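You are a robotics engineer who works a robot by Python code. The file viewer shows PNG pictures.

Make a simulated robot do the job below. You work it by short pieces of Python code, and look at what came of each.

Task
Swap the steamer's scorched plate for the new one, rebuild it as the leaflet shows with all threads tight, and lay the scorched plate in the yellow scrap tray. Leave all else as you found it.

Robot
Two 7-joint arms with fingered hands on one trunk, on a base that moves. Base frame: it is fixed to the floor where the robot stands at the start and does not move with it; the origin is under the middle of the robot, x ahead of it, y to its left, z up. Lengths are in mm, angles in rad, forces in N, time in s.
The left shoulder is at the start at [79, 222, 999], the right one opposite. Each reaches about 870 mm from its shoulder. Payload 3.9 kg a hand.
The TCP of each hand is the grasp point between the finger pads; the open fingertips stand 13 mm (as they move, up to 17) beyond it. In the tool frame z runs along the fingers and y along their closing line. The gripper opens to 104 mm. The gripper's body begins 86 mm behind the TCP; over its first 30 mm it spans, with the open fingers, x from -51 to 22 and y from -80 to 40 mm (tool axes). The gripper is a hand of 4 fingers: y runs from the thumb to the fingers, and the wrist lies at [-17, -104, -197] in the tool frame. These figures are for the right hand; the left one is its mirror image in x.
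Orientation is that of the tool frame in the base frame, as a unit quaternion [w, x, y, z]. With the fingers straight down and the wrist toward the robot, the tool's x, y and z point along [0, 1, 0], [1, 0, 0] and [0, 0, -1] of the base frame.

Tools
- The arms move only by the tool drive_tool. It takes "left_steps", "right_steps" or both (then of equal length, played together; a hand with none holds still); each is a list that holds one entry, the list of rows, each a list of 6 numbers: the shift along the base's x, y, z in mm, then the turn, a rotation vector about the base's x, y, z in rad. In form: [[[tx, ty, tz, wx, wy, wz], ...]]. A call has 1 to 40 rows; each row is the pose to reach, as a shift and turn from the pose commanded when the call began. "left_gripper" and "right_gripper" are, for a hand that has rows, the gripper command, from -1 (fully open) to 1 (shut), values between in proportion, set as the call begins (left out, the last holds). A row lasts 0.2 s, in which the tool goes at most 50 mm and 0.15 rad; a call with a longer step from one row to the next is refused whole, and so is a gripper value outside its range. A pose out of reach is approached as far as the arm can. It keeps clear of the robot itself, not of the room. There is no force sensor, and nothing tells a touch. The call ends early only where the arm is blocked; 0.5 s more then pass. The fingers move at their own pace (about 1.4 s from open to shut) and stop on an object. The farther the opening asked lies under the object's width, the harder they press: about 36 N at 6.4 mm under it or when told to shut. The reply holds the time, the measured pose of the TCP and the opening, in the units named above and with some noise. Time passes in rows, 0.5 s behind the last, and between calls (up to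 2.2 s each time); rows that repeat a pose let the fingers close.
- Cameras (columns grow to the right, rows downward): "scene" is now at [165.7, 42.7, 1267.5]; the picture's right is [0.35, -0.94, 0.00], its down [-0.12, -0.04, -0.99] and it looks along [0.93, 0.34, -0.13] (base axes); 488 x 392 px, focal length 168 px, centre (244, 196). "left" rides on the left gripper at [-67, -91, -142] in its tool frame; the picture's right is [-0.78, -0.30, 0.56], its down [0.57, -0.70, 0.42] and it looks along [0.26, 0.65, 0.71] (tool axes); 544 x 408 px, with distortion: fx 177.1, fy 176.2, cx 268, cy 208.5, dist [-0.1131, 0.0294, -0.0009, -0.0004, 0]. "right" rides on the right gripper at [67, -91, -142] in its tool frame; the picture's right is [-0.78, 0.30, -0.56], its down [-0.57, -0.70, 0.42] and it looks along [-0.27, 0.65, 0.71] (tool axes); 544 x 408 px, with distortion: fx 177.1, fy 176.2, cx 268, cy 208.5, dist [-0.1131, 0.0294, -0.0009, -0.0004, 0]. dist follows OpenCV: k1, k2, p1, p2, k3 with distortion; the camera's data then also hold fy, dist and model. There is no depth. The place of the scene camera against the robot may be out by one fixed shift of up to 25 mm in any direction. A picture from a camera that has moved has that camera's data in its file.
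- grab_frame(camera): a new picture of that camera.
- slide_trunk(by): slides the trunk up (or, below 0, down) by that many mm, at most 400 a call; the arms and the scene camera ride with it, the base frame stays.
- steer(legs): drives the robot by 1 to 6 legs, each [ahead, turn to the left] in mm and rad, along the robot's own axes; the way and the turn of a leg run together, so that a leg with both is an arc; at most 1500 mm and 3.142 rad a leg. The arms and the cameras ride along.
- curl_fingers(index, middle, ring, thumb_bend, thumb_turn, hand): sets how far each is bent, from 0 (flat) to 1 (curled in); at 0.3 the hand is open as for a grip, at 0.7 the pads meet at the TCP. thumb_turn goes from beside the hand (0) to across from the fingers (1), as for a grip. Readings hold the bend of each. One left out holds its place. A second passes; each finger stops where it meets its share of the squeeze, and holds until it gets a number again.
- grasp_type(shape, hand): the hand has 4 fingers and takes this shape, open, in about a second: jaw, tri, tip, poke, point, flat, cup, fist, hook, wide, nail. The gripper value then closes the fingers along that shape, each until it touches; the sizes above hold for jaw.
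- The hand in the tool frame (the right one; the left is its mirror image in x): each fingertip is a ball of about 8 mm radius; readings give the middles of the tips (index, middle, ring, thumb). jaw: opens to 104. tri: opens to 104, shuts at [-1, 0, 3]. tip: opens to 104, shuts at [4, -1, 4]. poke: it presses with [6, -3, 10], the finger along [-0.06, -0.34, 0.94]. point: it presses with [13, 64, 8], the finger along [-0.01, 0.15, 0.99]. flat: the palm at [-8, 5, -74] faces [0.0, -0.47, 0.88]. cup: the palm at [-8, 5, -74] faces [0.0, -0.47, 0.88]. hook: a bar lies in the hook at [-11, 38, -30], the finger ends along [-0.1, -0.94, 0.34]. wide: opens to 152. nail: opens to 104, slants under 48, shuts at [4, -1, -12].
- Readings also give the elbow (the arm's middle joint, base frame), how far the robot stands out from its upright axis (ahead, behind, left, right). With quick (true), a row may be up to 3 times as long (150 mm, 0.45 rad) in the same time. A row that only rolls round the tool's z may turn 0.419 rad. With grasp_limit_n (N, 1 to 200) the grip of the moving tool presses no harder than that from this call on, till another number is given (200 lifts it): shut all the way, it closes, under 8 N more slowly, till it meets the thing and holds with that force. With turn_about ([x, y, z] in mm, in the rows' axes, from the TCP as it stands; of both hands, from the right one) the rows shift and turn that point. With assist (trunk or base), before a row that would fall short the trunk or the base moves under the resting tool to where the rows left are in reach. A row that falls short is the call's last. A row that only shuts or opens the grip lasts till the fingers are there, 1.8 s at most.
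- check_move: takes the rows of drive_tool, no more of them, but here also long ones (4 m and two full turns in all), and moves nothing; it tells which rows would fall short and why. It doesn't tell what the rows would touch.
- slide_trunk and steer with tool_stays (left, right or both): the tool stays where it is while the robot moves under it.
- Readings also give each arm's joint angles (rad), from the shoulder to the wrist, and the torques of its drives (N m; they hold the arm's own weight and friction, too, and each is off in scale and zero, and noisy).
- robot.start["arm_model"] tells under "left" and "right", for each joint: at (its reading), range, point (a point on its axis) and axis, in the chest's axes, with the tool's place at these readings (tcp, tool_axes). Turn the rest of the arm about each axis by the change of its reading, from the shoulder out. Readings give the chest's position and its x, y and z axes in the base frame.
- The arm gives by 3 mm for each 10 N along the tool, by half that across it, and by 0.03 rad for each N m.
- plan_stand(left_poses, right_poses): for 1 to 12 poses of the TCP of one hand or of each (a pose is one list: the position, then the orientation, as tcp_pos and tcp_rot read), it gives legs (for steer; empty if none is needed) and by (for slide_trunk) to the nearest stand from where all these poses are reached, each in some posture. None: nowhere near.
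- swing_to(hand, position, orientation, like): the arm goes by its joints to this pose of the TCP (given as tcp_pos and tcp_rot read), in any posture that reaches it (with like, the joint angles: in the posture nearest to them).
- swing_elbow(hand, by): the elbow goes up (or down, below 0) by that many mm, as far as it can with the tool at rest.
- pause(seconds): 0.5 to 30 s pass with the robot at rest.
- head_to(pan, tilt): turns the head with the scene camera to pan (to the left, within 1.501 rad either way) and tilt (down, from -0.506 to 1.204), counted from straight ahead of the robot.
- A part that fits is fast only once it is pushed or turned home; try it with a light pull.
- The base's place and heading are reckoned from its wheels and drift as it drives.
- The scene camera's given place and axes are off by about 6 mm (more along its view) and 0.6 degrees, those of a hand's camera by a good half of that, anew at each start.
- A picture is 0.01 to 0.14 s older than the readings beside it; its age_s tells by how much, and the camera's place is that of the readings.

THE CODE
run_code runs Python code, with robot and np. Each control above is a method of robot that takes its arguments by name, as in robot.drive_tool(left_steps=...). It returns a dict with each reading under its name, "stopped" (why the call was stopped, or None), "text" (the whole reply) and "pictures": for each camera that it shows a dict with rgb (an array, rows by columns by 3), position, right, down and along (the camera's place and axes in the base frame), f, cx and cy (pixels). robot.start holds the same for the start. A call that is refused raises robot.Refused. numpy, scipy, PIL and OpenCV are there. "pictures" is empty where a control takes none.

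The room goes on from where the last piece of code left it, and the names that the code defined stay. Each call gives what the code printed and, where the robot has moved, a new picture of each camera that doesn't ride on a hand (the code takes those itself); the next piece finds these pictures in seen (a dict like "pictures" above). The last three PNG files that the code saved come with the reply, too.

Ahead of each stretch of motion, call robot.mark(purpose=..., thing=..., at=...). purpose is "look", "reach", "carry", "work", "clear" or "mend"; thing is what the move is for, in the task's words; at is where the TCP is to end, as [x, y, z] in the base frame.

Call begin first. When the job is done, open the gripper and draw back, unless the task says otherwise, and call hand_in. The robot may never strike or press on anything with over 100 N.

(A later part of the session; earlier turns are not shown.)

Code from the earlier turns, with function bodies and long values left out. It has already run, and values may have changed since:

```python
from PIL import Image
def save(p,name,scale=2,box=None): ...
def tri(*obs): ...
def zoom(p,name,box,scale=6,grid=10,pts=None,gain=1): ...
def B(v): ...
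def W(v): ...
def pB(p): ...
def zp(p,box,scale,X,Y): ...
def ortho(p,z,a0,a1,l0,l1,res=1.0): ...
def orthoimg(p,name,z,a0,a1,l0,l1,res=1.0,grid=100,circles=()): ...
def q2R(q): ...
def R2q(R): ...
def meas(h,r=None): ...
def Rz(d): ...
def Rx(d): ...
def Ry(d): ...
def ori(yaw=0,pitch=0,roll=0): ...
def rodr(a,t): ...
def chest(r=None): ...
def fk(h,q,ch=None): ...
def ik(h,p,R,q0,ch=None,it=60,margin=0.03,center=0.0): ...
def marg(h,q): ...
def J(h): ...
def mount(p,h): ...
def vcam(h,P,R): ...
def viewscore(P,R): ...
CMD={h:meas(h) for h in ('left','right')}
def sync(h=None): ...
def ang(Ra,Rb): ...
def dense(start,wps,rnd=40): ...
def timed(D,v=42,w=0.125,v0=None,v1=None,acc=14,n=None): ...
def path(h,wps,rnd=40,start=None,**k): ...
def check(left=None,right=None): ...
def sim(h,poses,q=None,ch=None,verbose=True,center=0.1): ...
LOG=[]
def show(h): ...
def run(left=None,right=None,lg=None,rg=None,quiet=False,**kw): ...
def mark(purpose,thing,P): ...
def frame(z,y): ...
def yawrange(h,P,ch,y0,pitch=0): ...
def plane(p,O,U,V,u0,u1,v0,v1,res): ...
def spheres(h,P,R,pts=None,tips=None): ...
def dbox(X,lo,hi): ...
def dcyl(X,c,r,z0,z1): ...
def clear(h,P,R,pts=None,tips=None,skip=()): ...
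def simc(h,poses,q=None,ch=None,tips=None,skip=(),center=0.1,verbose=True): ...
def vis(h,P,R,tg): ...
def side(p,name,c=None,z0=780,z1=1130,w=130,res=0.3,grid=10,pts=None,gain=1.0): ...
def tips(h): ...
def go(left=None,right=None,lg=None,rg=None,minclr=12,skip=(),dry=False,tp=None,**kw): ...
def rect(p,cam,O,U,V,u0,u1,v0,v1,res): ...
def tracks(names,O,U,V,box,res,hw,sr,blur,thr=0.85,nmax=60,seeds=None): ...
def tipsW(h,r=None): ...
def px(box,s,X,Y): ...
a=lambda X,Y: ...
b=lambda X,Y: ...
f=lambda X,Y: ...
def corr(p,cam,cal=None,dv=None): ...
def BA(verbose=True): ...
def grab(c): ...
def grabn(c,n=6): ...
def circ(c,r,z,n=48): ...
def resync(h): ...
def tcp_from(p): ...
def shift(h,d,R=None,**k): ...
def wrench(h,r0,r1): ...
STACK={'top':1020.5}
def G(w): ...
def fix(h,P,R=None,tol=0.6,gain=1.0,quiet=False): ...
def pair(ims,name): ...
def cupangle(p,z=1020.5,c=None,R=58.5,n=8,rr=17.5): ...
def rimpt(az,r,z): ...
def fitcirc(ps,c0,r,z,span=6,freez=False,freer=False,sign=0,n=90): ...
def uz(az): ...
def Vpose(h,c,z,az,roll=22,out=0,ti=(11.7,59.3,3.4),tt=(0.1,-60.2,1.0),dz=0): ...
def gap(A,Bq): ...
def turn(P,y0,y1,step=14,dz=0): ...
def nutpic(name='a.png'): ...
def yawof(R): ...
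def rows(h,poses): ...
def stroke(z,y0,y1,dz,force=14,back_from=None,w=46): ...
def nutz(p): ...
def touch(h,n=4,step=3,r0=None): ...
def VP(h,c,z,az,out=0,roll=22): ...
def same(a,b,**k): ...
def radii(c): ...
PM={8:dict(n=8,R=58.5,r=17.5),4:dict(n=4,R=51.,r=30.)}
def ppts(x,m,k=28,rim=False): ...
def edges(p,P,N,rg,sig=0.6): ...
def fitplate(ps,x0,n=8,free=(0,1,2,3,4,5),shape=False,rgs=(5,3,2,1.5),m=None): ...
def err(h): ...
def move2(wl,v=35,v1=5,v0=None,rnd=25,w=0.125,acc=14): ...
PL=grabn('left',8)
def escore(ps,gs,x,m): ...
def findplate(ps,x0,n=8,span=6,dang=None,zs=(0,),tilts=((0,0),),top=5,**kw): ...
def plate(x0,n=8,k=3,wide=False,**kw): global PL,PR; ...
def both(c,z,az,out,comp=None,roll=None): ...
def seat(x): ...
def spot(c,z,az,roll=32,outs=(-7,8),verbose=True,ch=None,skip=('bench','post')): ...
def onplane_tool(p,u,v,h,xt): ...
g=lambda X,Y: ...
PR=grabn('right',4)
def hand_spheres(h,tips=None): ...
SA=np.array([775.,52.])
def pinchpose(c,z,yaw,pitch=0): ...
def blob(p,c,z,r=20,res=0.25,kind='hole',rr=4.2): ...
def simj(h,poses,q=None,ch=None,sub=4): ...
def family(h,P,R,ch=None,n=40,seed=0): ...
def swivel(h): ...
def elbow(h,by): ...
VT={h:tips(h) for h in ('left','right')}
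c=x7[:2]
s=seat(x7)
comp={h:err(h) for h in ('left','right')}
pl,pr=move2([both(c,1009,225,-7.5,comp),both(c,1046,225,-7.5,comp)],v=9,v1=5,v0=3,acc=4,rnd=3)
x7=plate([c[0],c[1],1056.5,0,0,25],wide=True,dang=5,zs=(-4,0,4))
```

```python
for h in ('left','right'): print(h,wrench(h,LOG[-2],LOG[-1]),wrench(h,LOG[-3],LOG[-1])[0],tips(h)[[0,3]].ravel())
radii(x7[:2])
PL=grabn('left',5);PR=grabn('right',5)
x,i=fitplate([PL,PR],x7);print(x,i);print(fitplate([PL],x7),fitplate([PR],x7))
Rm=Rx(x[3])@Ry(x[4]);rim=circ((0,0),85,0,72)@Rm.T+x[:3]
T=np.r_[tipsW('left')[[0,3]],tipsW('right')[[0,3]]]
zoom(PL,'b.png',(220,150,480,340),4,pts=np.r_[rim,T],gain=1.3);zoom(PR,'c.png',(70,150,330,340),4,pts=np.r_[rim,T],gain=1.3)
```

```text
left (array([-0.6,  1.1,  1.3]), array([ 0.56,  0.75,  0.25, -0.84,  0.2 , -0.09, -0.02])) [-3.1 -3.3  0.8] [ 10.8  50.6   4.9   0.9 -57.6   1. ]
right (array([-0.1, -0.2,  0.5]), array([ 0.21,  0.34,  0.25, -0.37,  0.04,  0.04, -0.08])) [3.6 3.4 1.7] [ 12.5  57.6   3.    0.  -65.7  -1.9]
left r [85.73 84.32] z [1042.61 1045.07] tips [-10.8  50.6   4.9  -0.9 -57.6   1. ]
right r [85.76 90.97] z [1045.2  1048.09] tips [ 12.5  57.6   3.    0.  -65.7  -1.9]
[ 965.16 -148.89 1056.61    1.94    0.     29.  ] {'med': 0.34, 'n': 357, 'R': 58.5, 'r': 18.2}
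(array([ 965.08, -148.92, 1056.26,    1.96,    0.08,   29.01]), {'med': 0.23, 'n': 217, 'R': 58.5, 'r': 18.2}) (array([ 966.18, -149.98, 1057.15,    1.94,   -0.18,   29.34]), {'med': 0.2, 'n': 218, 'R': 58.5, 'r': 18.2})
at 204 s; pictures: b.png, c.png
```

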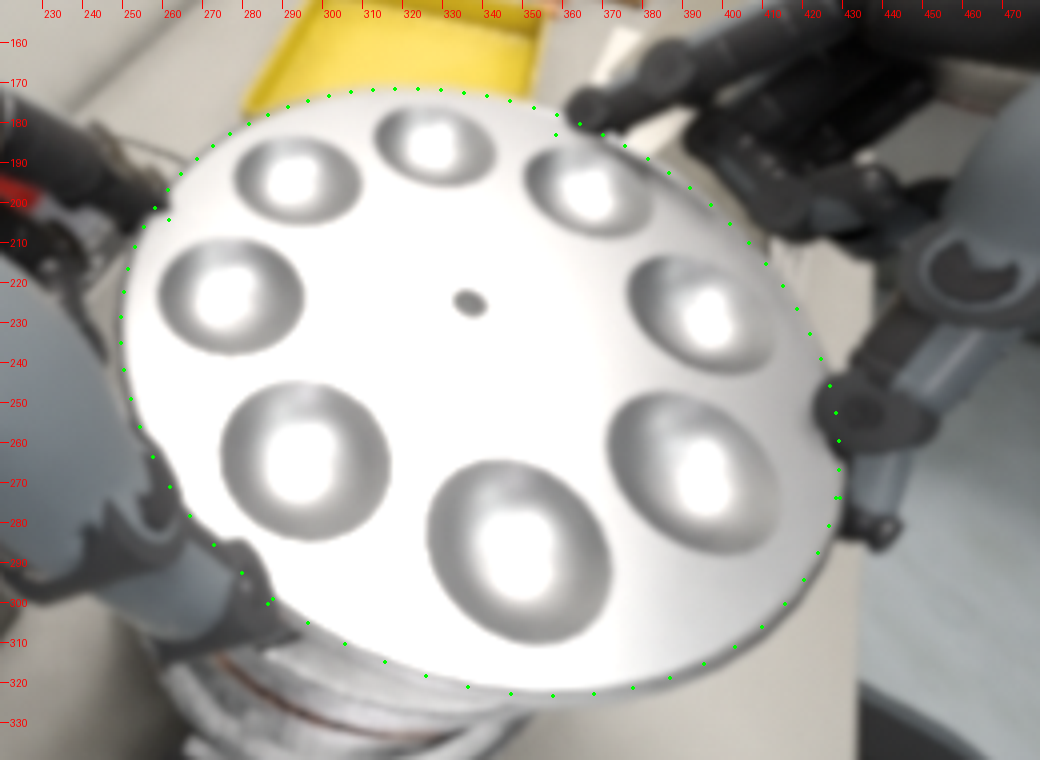

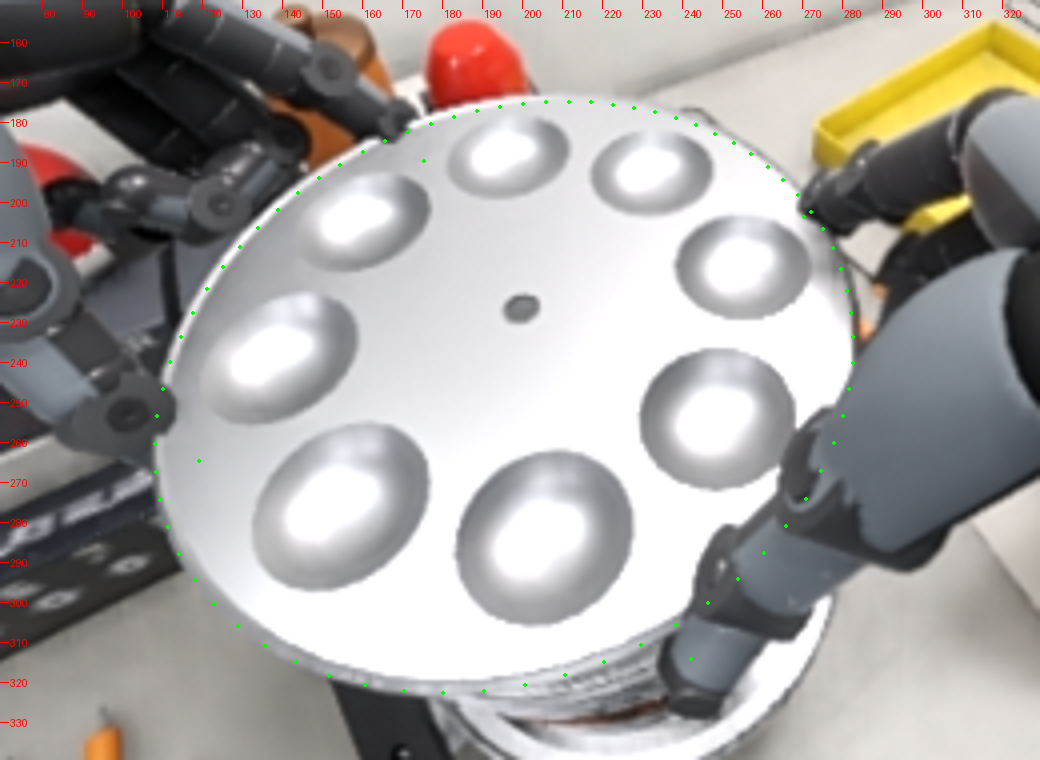

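```python
PL2=grabn('left',5);PR2=grabn('right',5)
print(fitplate([PL2],x7),fitplate([PR2],x7))
r=robot.grab_frame(camera='right');print({k:r[k] for k in r if 'fingertips' in k or 'clock' in k})
zoom(PR2,'c.png',(215,250,305,345),9,gain=1.3);zoom(PL2,'b.png',(400,215,480,300),9,gain=1.4)
im=[]
zoom(PL2,'a.png',(340,150,400,200),8,gain=1.6);im.append(Image.open('a.png').copy());zoom(PR2,'a.png',(255,170,315,220),8,gain=1.6);im.append(Image.open('a.png').copy());pair(im,'a.png')
```

```text
(array([ 964.97, -148.98, 1056.2 ,    1.89,    0.1 ,   29.12]), {'med': 0.22, 'n': 217, 'R': 58.5, 'r': 18.2}) (array([ 965.74, -150.07, 1057.09,    2.05,   -0.24,   29.45]), {'med': 0.17, 'n': 216, 'R': 58.5, 'r': 18.2})
{}
at 207 s; pictures: c.png, b.png, a.png
```

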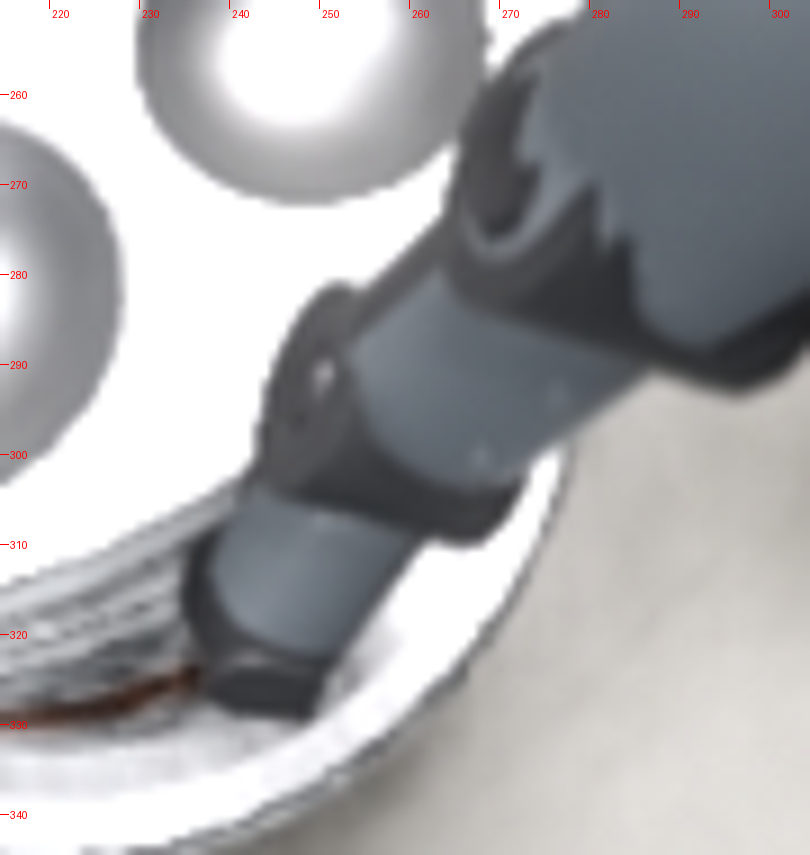

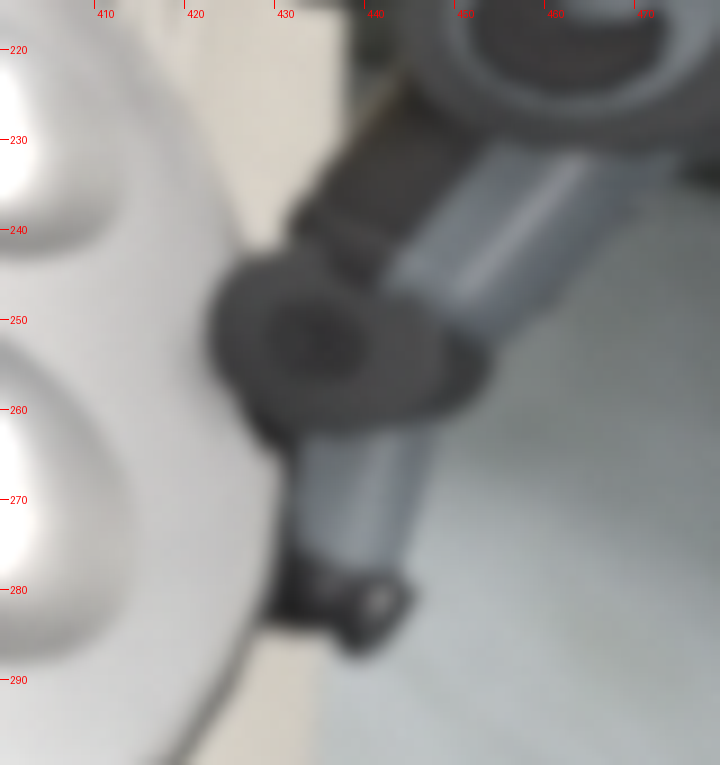

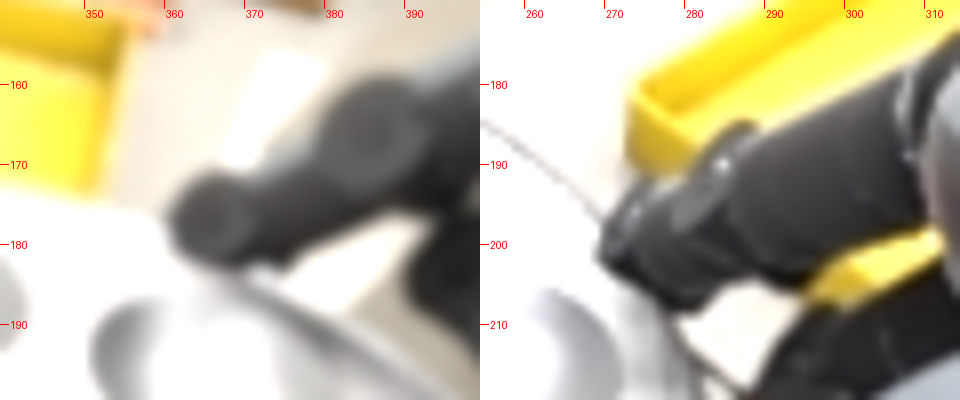

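```python
def rig(c0,c1,dyaw=0,base=None,spread=0,az=None):
    "both commanded hand poses moved rigidly so that the point c0 goes to c1, turned about the upright"
    base=base or CMD;o={};Rm=Rz(dyaw);c0=np.array(c0,float);c1=np.array(c1,float)
    for h in ('left','right'):
        P,R=base[h];P2=c1+Rm@(P-c0)
        if spread:
            u=P2-c1;u[2]=0;P2=P2+spread*u/np.linalg.norm(u)
        o[h]=(P2,Rm@R)
    return o
c0=np.array([965.4,-149.5,1056.6]);STACK['top']=996
wl=[rig(c0,(890,-68,1058),15),rig(c0,(SA[0]+8,SA[1]-8,985),40),rig(c0,(SA[0],SA[1],850),43)]
pl,pr=move2(wl,v=24,v1=6,v0=6,acc=6,rnd=60)
mark('carry','top plate',pl[-1][0])
go(left=pl,right=pr,tp=VT,minclr=10)
x7=plate([SA[0],SA[1],850,0,0,29+43],wide=True,dang=5,zs=(-4,0,4));seat(x7)
save(PL,'b.png',2);save(PR,'c.png',2)
```

```text
sim left 21 err 0.0 margin 0.37 q [-0.5   0.54  0.43  1.94  1.33 -1.14 -0.15] elbow [ 367.   72. 1037.] {'bench': (30, 0, 20), 'dome': (34, 24, 18), 'stack': (40, 0, 5), 'post': (59, 0, 2)}
sim right 21 err 0.0 margin 0.16 q [ 1.68 -0.24 -1.9   1.34 -2.45  1.02 -0.35] elbow [ 741. -350. 1241.] {'bench': (30, 0, 20), 'leaflet': (51, 17, 0), 'pot': (68, 17, 20), 'stack': (17, 0, 8), 'post': (36, 0, 4)}
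left t 212.9 P [780.64 125.17 837.1 ] dP [-0.1   0.43 -0.2 ] dR [ 0.01 -0.12 -0.25] open 91.8 q [-0.68  1.02  0.23  1.94  1.69 -0.7  -0.12] tq [3.   8.64 9.3  5.86 0.34 0.38 0.16]
right t 212.9 P [776.38 -15.35 839.6 ] dP [ 1.87 -1.44  1.89] dR [0.47 0.25 0.08] open 93.4 q [ 1.34 -0.09 -1.69  1.42 -2.72  1.16 -0.62] tq [11.47 -2.33  8.55  4.1  -0.41 -0.65 -0.01]
plate [770.94  55.61 853.27   5.48  -3.74  71.13] 0.57 213
Li Lt Ri Rt (r,depth) [(88.5, 24.7), (80.9, 17.6), (86.2, 11.2), (83.7, 3.1)]
at 213 s; pictures: scene, b.png, c.png
```

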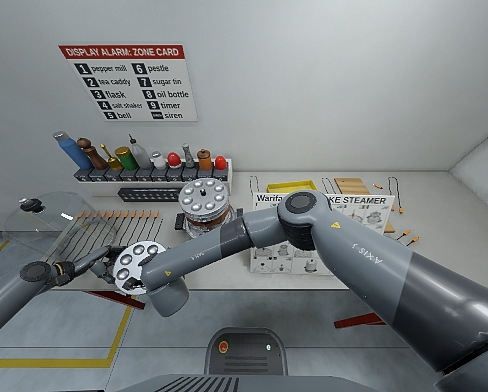

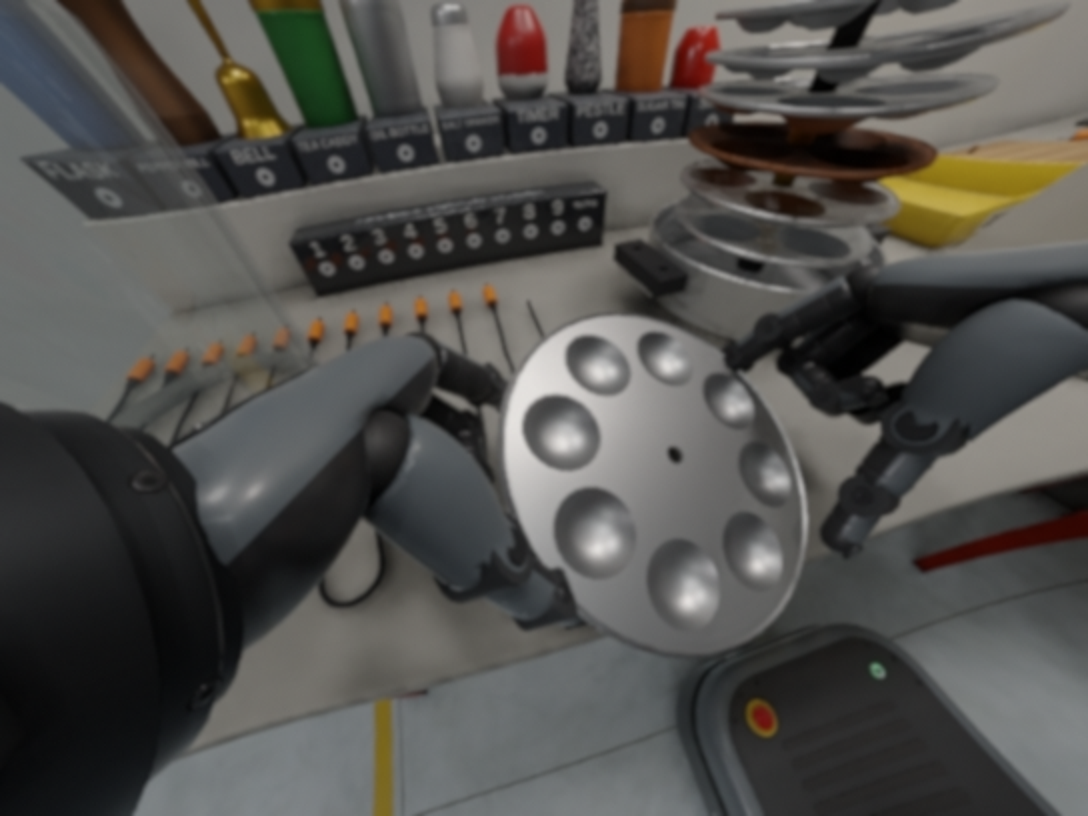

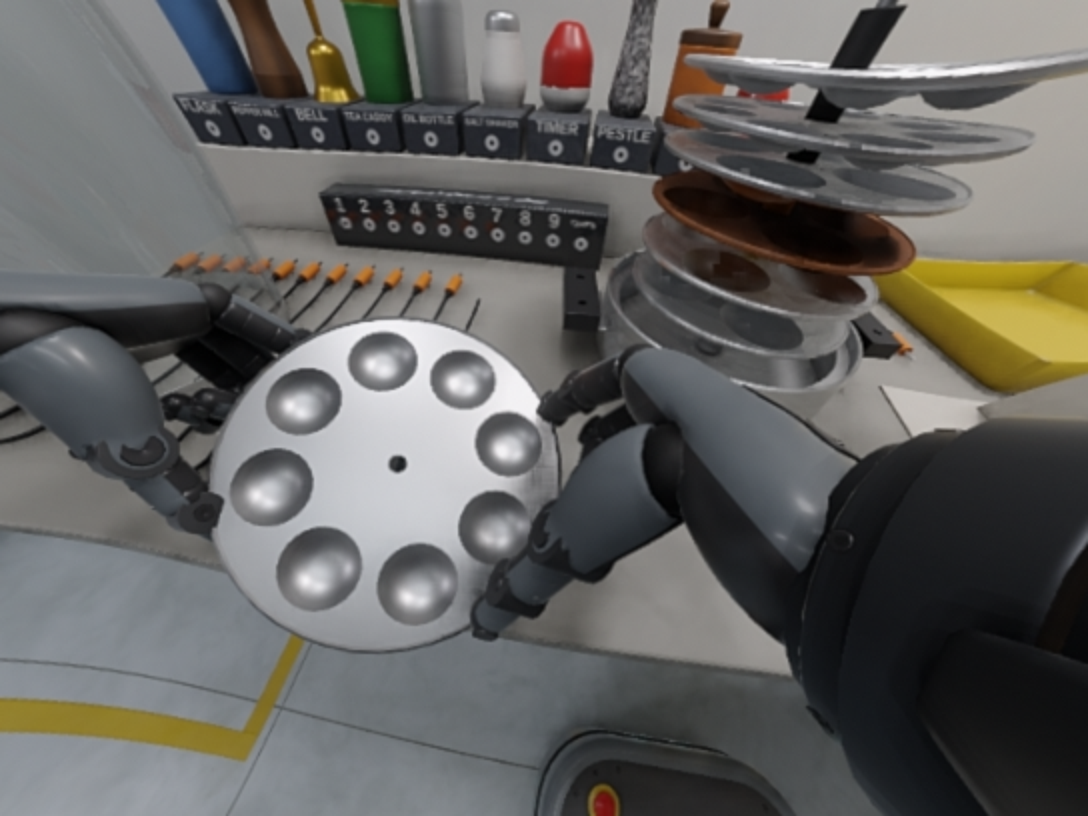

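```python
PL=grabn('left',5);PR=grabn('right',5)
tl=[(i,j) for i in (10,15,20,25,30) for j in (-10,-15,-20,-25)]
x,i=findplate([PL,PR],[772,54,849,0,0,71],8,span=3,dang=5,zs=(-3,0,3),tilts=tl);print(x,i);x7=x;seat(x)
Rm=Rx(x[3])@Ry(x[4]);rim=circ((0,0),85,0,72)@Rm.T+x[:3];print(rim[rim[:,2].argmin()],rim[rim[:,2].argmax()])
P,N=ppts(x,PM[8],12)
T=np.r_[tipsW('left')[[0,3]],tipsW('right')[[0,3]]];print(T,tips('left'),tips('right'))
zoom(PL,'b.png',(220,140,480,340),4,pts=np.r_[rim,T,P],gain=1.3);zoom(PR,'c.png',(70,140,330,340),4,pts=np.r_[rim,T,P],gain=1.3)
zoom(grabn('scene',4),'a.png',(90,220,200,320),8,pts=rim)
```

```text
[769.66  53.29 851.73  17.4  -18.19  75.51] {'med': 0.35, 'n': 400, 'R': 58.5, 'r': 18.2, 'score': 44.3}
Li Lt Ri Rt (r,depth) [(79.0, 51.2), (82.0, 16.8), (85.1, 11.2), (77.4, -23.5)]
[712.56   1.54 815.86] [826.76 105.03 887.61]
[[838.03 116.71 838.7 ]
 [723.36 121.83 838.74]
 [826.69  -9.62 839.35]
 [717.03  -7.17 840.59]] [[ 12.   56.7   2.8]
 [-10.6  -4.2 -45.5]
 [-29.4  -7.5 -54.2]
 [ -0.3 -57.4   0.7]] [[ 11.3  49.1   5.1]
 [-10.8  -3.  -45.2]
 [-30.3  -6.9 -53.7]
 [ -0.5 -59.9   1.4]]
at 218 s; pictures: b.png, c.png, a.png
```

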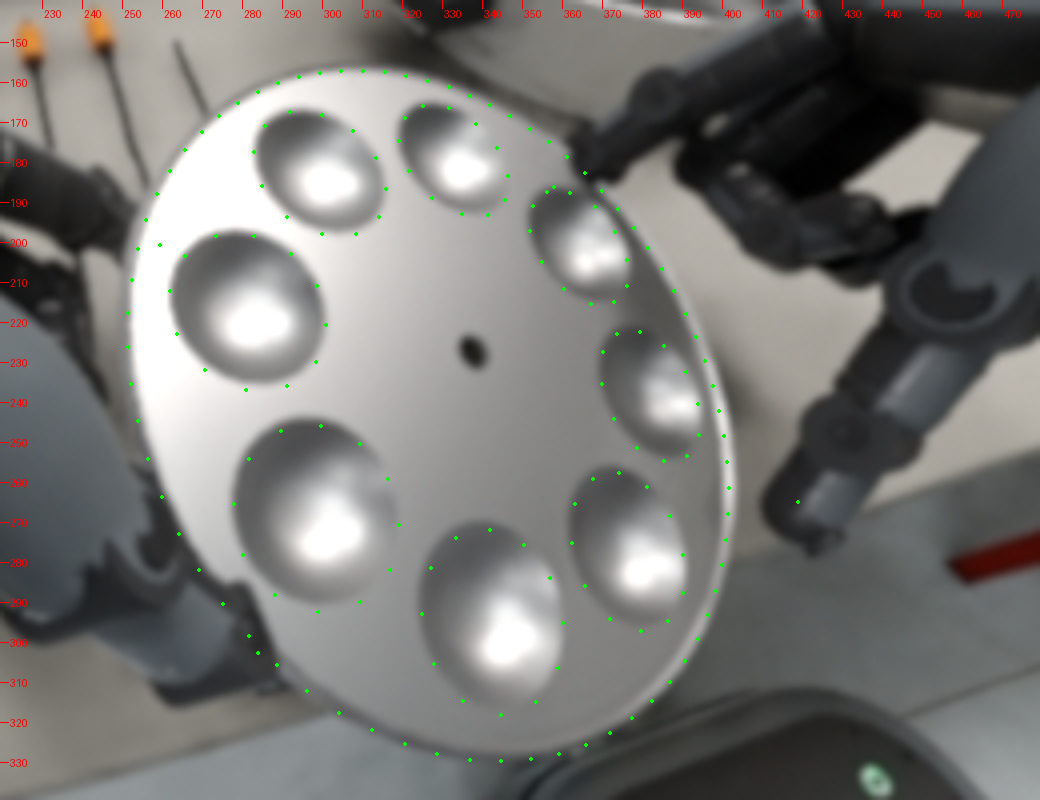

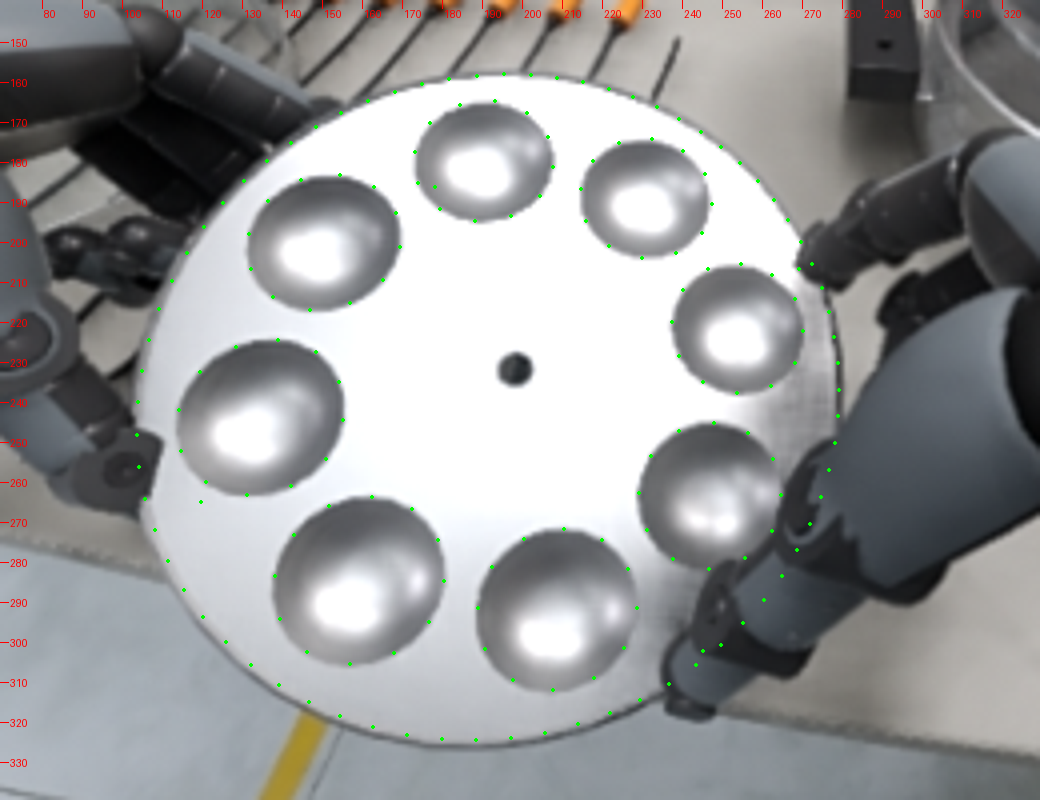

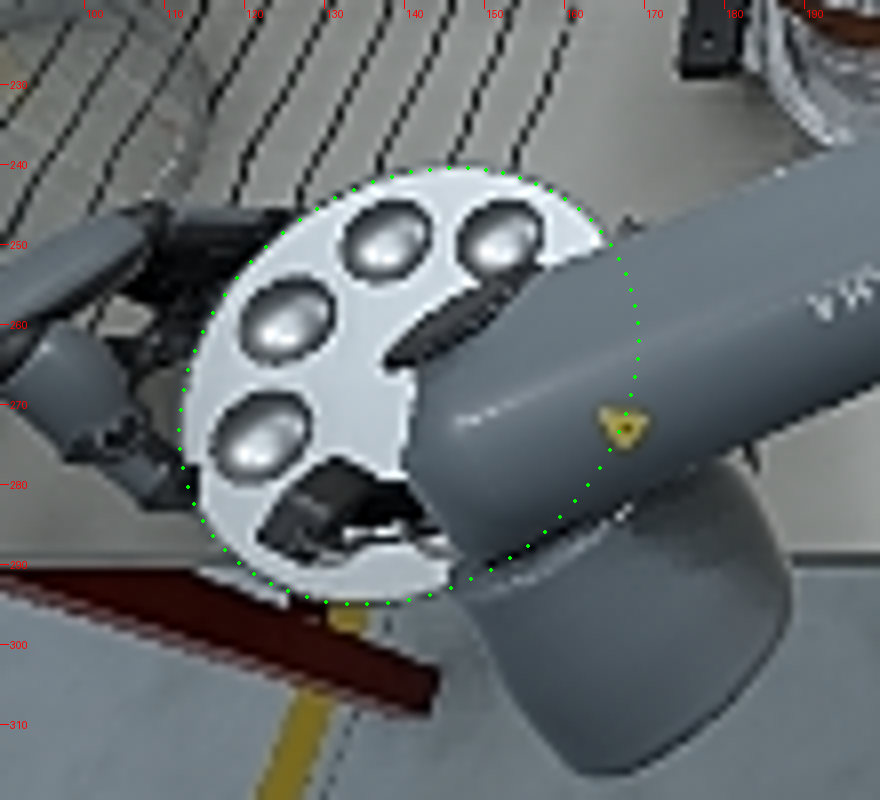

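```python
Ti=tipsW('right')[0];d=np.array([7.5,0.5,-11.])
P,R=CMD['right'];piv=Ti-err('right')+[-2,2,0]
tr=(piv+Rz(11)@(P-piv)+d,Rz(11)@R);tl_=(CMD['left'][0]+d,CMD['left'][1])
pl,pr=move2([{'left':tl_,'right':tr}],v=6,v0=3,v1=3,w=0.05,acc=3)
mark('mend','top plate',pl[-1][0])
go(left=pl,right=pr,tp={h:tips(h) for h in VT},minclr=5)
PL=grabn('left',3);PR=grabn('right',3)
tl=[(i,j) for i in (10,15,20) for j in (-10,-15,-20)]
x,i=findplate([PL,PR],x7+[7.5,.5,-11,-x7[3],-x7[4],0],8,span=3,dang=5,zs=(0,),tilts=tl);print(x,i);x7=x;seat(x)
save(PL,'b.png',2);save(PR,'c.png',2)
```

```text
sim left 5 err 0.0 margin 0.49 q [-0.57  0.78  0.29  1.89  1.49 -0.9  -0.12] elbow [ 364.  122. 1083.] {'bench': (19, 0, 4), 'dome': (30, 24, 4)}
sim right 5 err 0.0 margin 0.25 q [ 1.6  -0.13 -1.91  1.4  -2.59  0.87 -0.49] elbow [ 760. -382. 1231.] {'bench': (18, 0, 4), 'pot': (43, 17, 4), 'stack': (54, 17, 4)}
left t 219.5 P [787.13 126.59 827.6 ] dP [-1.12  1.36  1.3 ] dR [ 0.02 -0.08 -0.1 ] open 90.0 q [-0.64  1.02  0.19  1.9   1.68 -0.7  -0.13] tq [2.79 9.3  9.54 5.97 0.09 0.37 0.14]
right t 219.5 P [784.73 -24.24 827.3 ] dP [ 0.37 -1.76  0.59] dR [0.36 0.28 0.43] open 92.6 q [ 1.34  0.   -1.72  1.45 -2.74  0.95 -0.75] tq [12.91 -0.67  8.3   3.43 -0.2  -0.59 -0.06]
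[778.91  53.73 839.46  19.04 -19.8   75.5 ] {'med': 0.31, 'n': 295, 'R': 58.5, 'r': 18.2, 'score': 40.8}
Li Lt Ri Rt (r,depth) [(77.2, 51.2), (82.4, 13.2), (81.9, 8.9), (92.7, -33.4)]
at 220 s; pictures: scene, b.png, c.png
```

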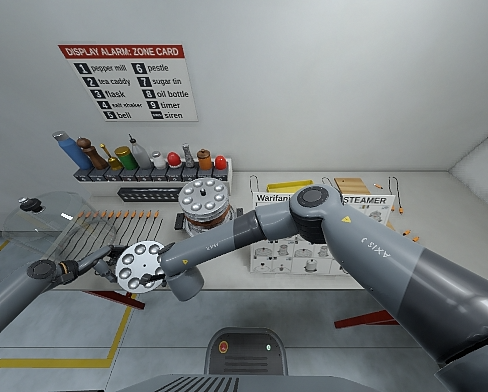

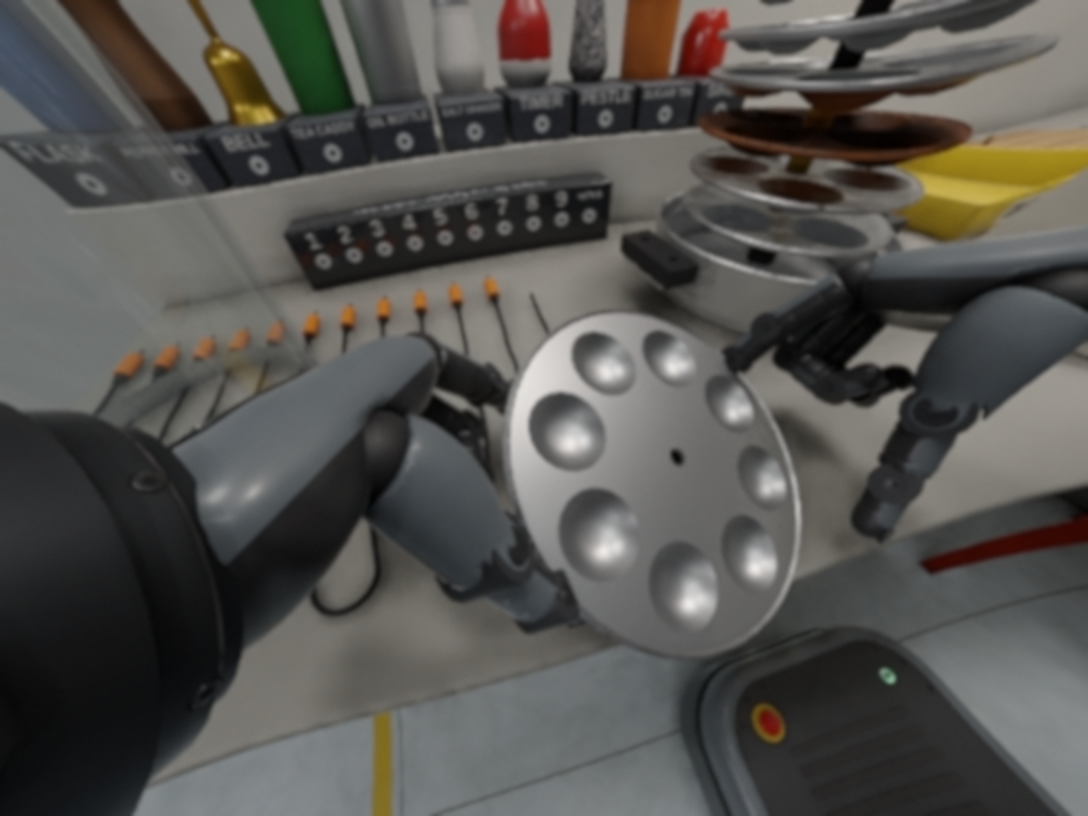

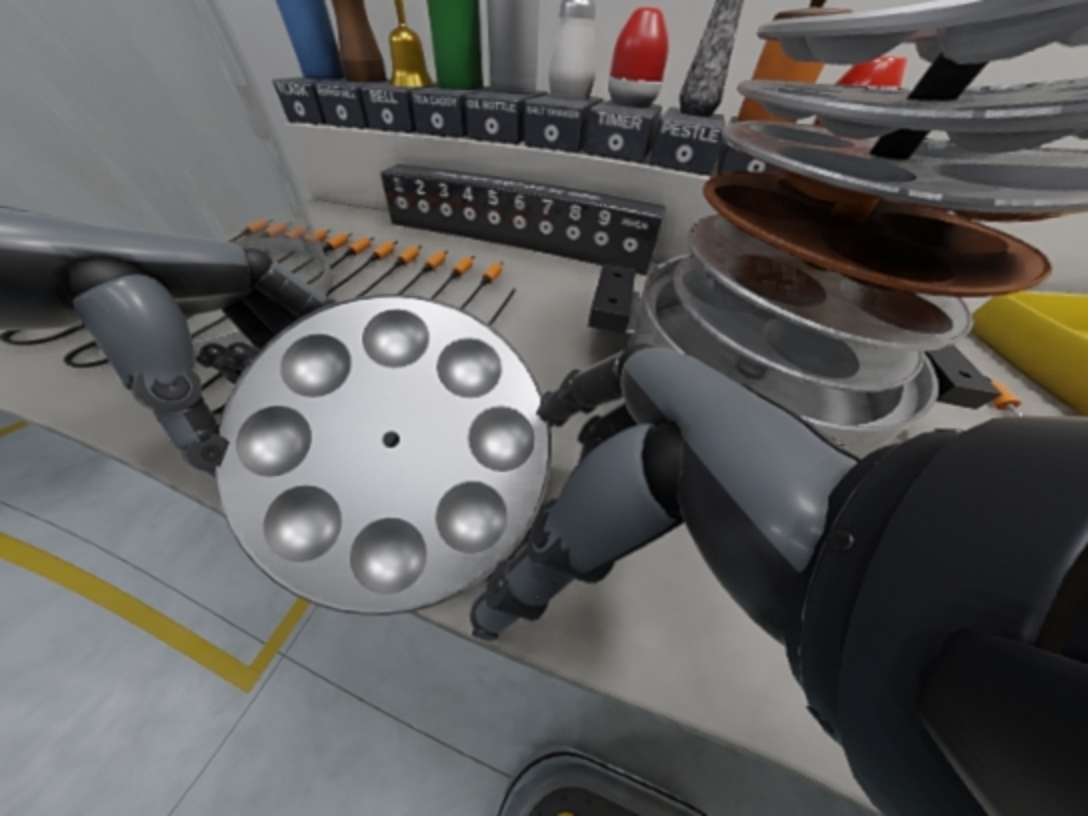

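```python
print(tipsW('left')[[0,3]],tipsW('right')[[0,3]])
d=np.array([-1.,0,-17.5])
pl,pr=move2([{h:(CMD[h][0]+d,CMD[h][1]) for h in VT}],v=4,v0=3,v1=2,acc=3)
mark('mend','top plate',pl[-1][0])
go(left=pl,right=pr,tp={h:tips(h) for h in VT},minclr=-1)
PL=grabn('left',3);PR=grabn('right',3)
tl=[(i,-i) for i in (0,3,6,9,12,15)]
x,i=findplate([PL,PR],[778,53.7,822,0,0,74],8,span=6,dang=5,zs=(0,),tilts=tl);print(x,i);x7=x;seat(x)
save(PL,'b.png',2);save(PR,'c.png',2)
```

```text
[[844.53 118.29 829.15]
 [731.27 121.58 829.87]] [[830.68  -9.26 827.4 ]
 [724.93 -27.9  828.24]]
sim left 5 err 0.0 margin 0.53 q [-0.56  0.79  0.25  1.86  1.51 -0.87 -0.15] elbow [ 367.  125. 1082.] {'bench': (2, 0, 4), 'dome': (30, 24, 0)}
sim right 5 err 0.0 margin 0.18 q [ 1.53 -0.13 -1.91  1.37 -2.64  0.87 -0.5 ] elbow [ 759. -384. 1211.] {'bench': (1, 0, 4), 'pot': (37, 17, 4), 'stack': (54, 17, 0)}
left t 221.4 P [786.28 125.22 808.7 ] dP [-0.97 -0.02 -0.1 ] dR [-0.08 -0.19 -0.23] open 90.0 q [-0.61  0.99  0.15  1.85  1.68 -0.69 -0.17] tq [2.9  9.7  9.22 6.73 0.24 0.37 0.2 ]
right t 221.4 P [781.66 -24.7  808.8 ] dP [-1.71 -2.22 -0.41] dR [0.28 0.4  0.36] open 92.6 q [ 1.31 -0.02 -1.75  1.41 -2.77  0.94 -0.73] tq [12.92 -2.07  8.26  3.85 -0.19 -0.78 -0.1 ]
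[775.68  54.01 824.68  10.62  -9.04  73.48] {'med': 0.27, 'n': 430, 'R': 58.5, 'r': 18.2, 'score': 47.4}
Li Lt Ri Rt (r,depth) [(86.4, 36.0), (79.4, 18.3), (84.2, 12.3), (99.0, -9.1)]
at 222 s; pictures: scene, b.png, c.png
```

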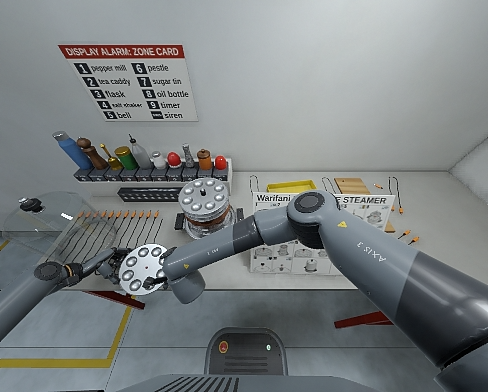

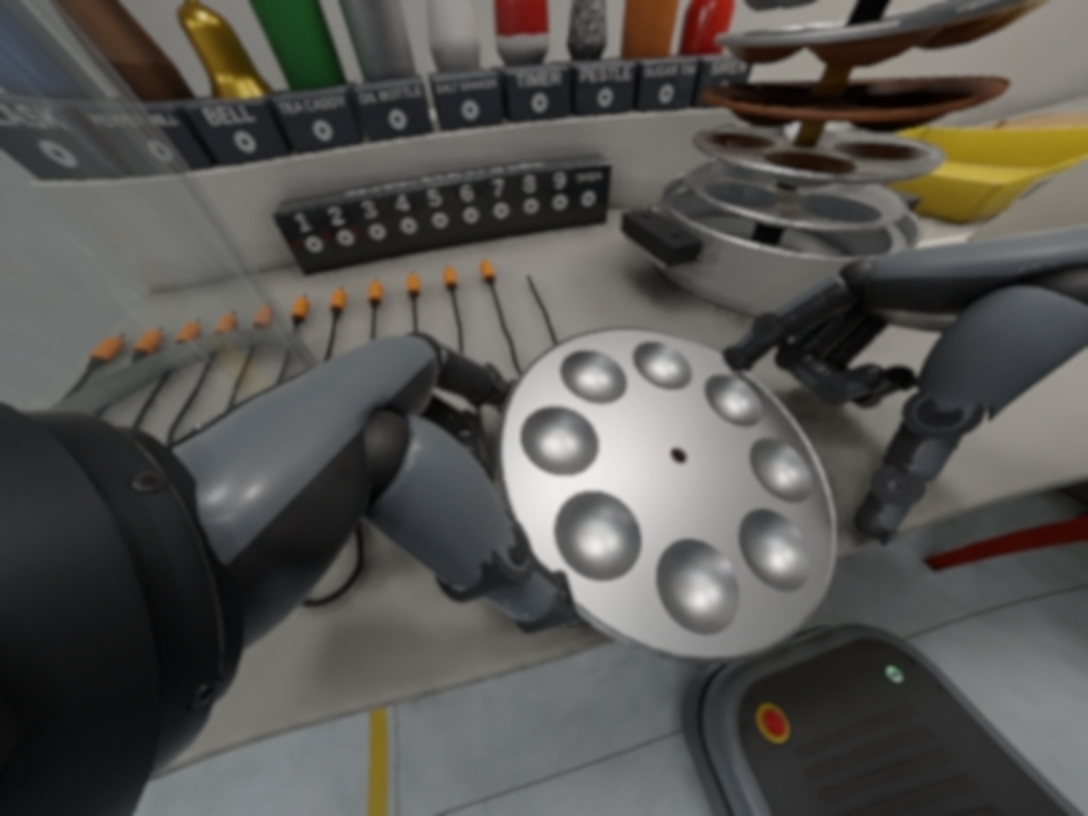

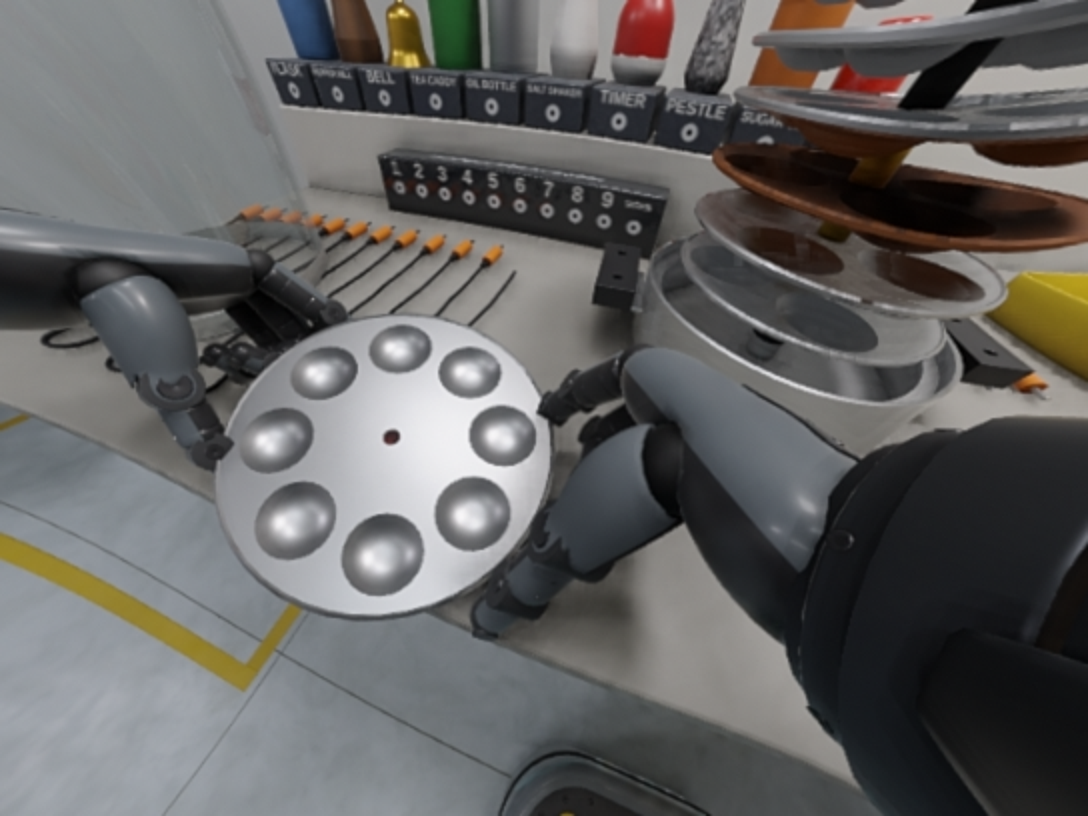

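```python
pl,pr=move2([{'left':(CMD['left'][0]+20*uz(105)+[0,0,1],CMD['left'][1]),'right':(CMD['right'][0]+18*uz(-62)+[0,0,1.5],CMD['right'][1])}],v=5,v0=2,v1=4,acc=1.5)
mark('clear','top plate',pl[-1][0])
go(left=pl,right=pr,tp={h:tips(h) for h in VT},minclr=-1)
PL=grabn('left',3);PR=grabn('right',3)
tl=[(i,-i) for i in (0,3,6,9)]
x,i=findplate([PL,PR],[776,53.7,821,0,0,74],8,span=6,dang=5,zs=(0,),tilts=tl);print(x,i);x7=x;seat(x)
save(PL,'b.png',2);save(PR,'c.png',2)
```

```text
sim left 5 err 0.0 margin 0.55 q [-0.56  0.79  0.29  1.81  1.55 -0.91 -0.21] elbow [ 369.  125. 1081.] {'bench': (2, 0, 0), 'dome': (17, 24, 4)}
sim right 5 err 0.0 margin 0.15 q [ 1.54 -0.08 -1.92  1.42 -2.66  0.87 -0.49] elbow [ 767. -398. 1216.] {'bench': (1, 0, 0), 'pot': (24, 17, 4), 'stack': (41, 17, 4)}
left t 223.5 P [781.33 144.65 809.7 ] dP [-0.74  0.1  -0.1 ] dR [ 0.03 -0.04  0.05] open 102.2 q [-0.61  0.98  0.19  1.81  1.72 -0.74 -0.23] tq [ 1.7  10.21  9.36  5.13 -0.3   0.22  0.09]
right t 223.5 P [791.08 -38.7  810.5 ] dP [-0.74 -0.33 -0.21] dR [0.36 0.28 0.43] open 99.6 q [ 1.32  0.03 -1.76  1.45 -2.77  0.92 -0.73] tq [12.53 -0.08  7.27  2.62 -0.19  0.07  0.05]
[775.14  53.99 819.61   0.14   0.07  74.17] {'med': 0.28, 'n': 426, 'R': 58.5, 'r': 18.2, 'score': 44.6}
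Li Lt Ri Rt (r,depth) [(104.2, 8.5), (100.6, 7.1), (106.3, 7.9), (105.9, 8.0)]
at 224 s; pictures: scene, b.png, c.png
```

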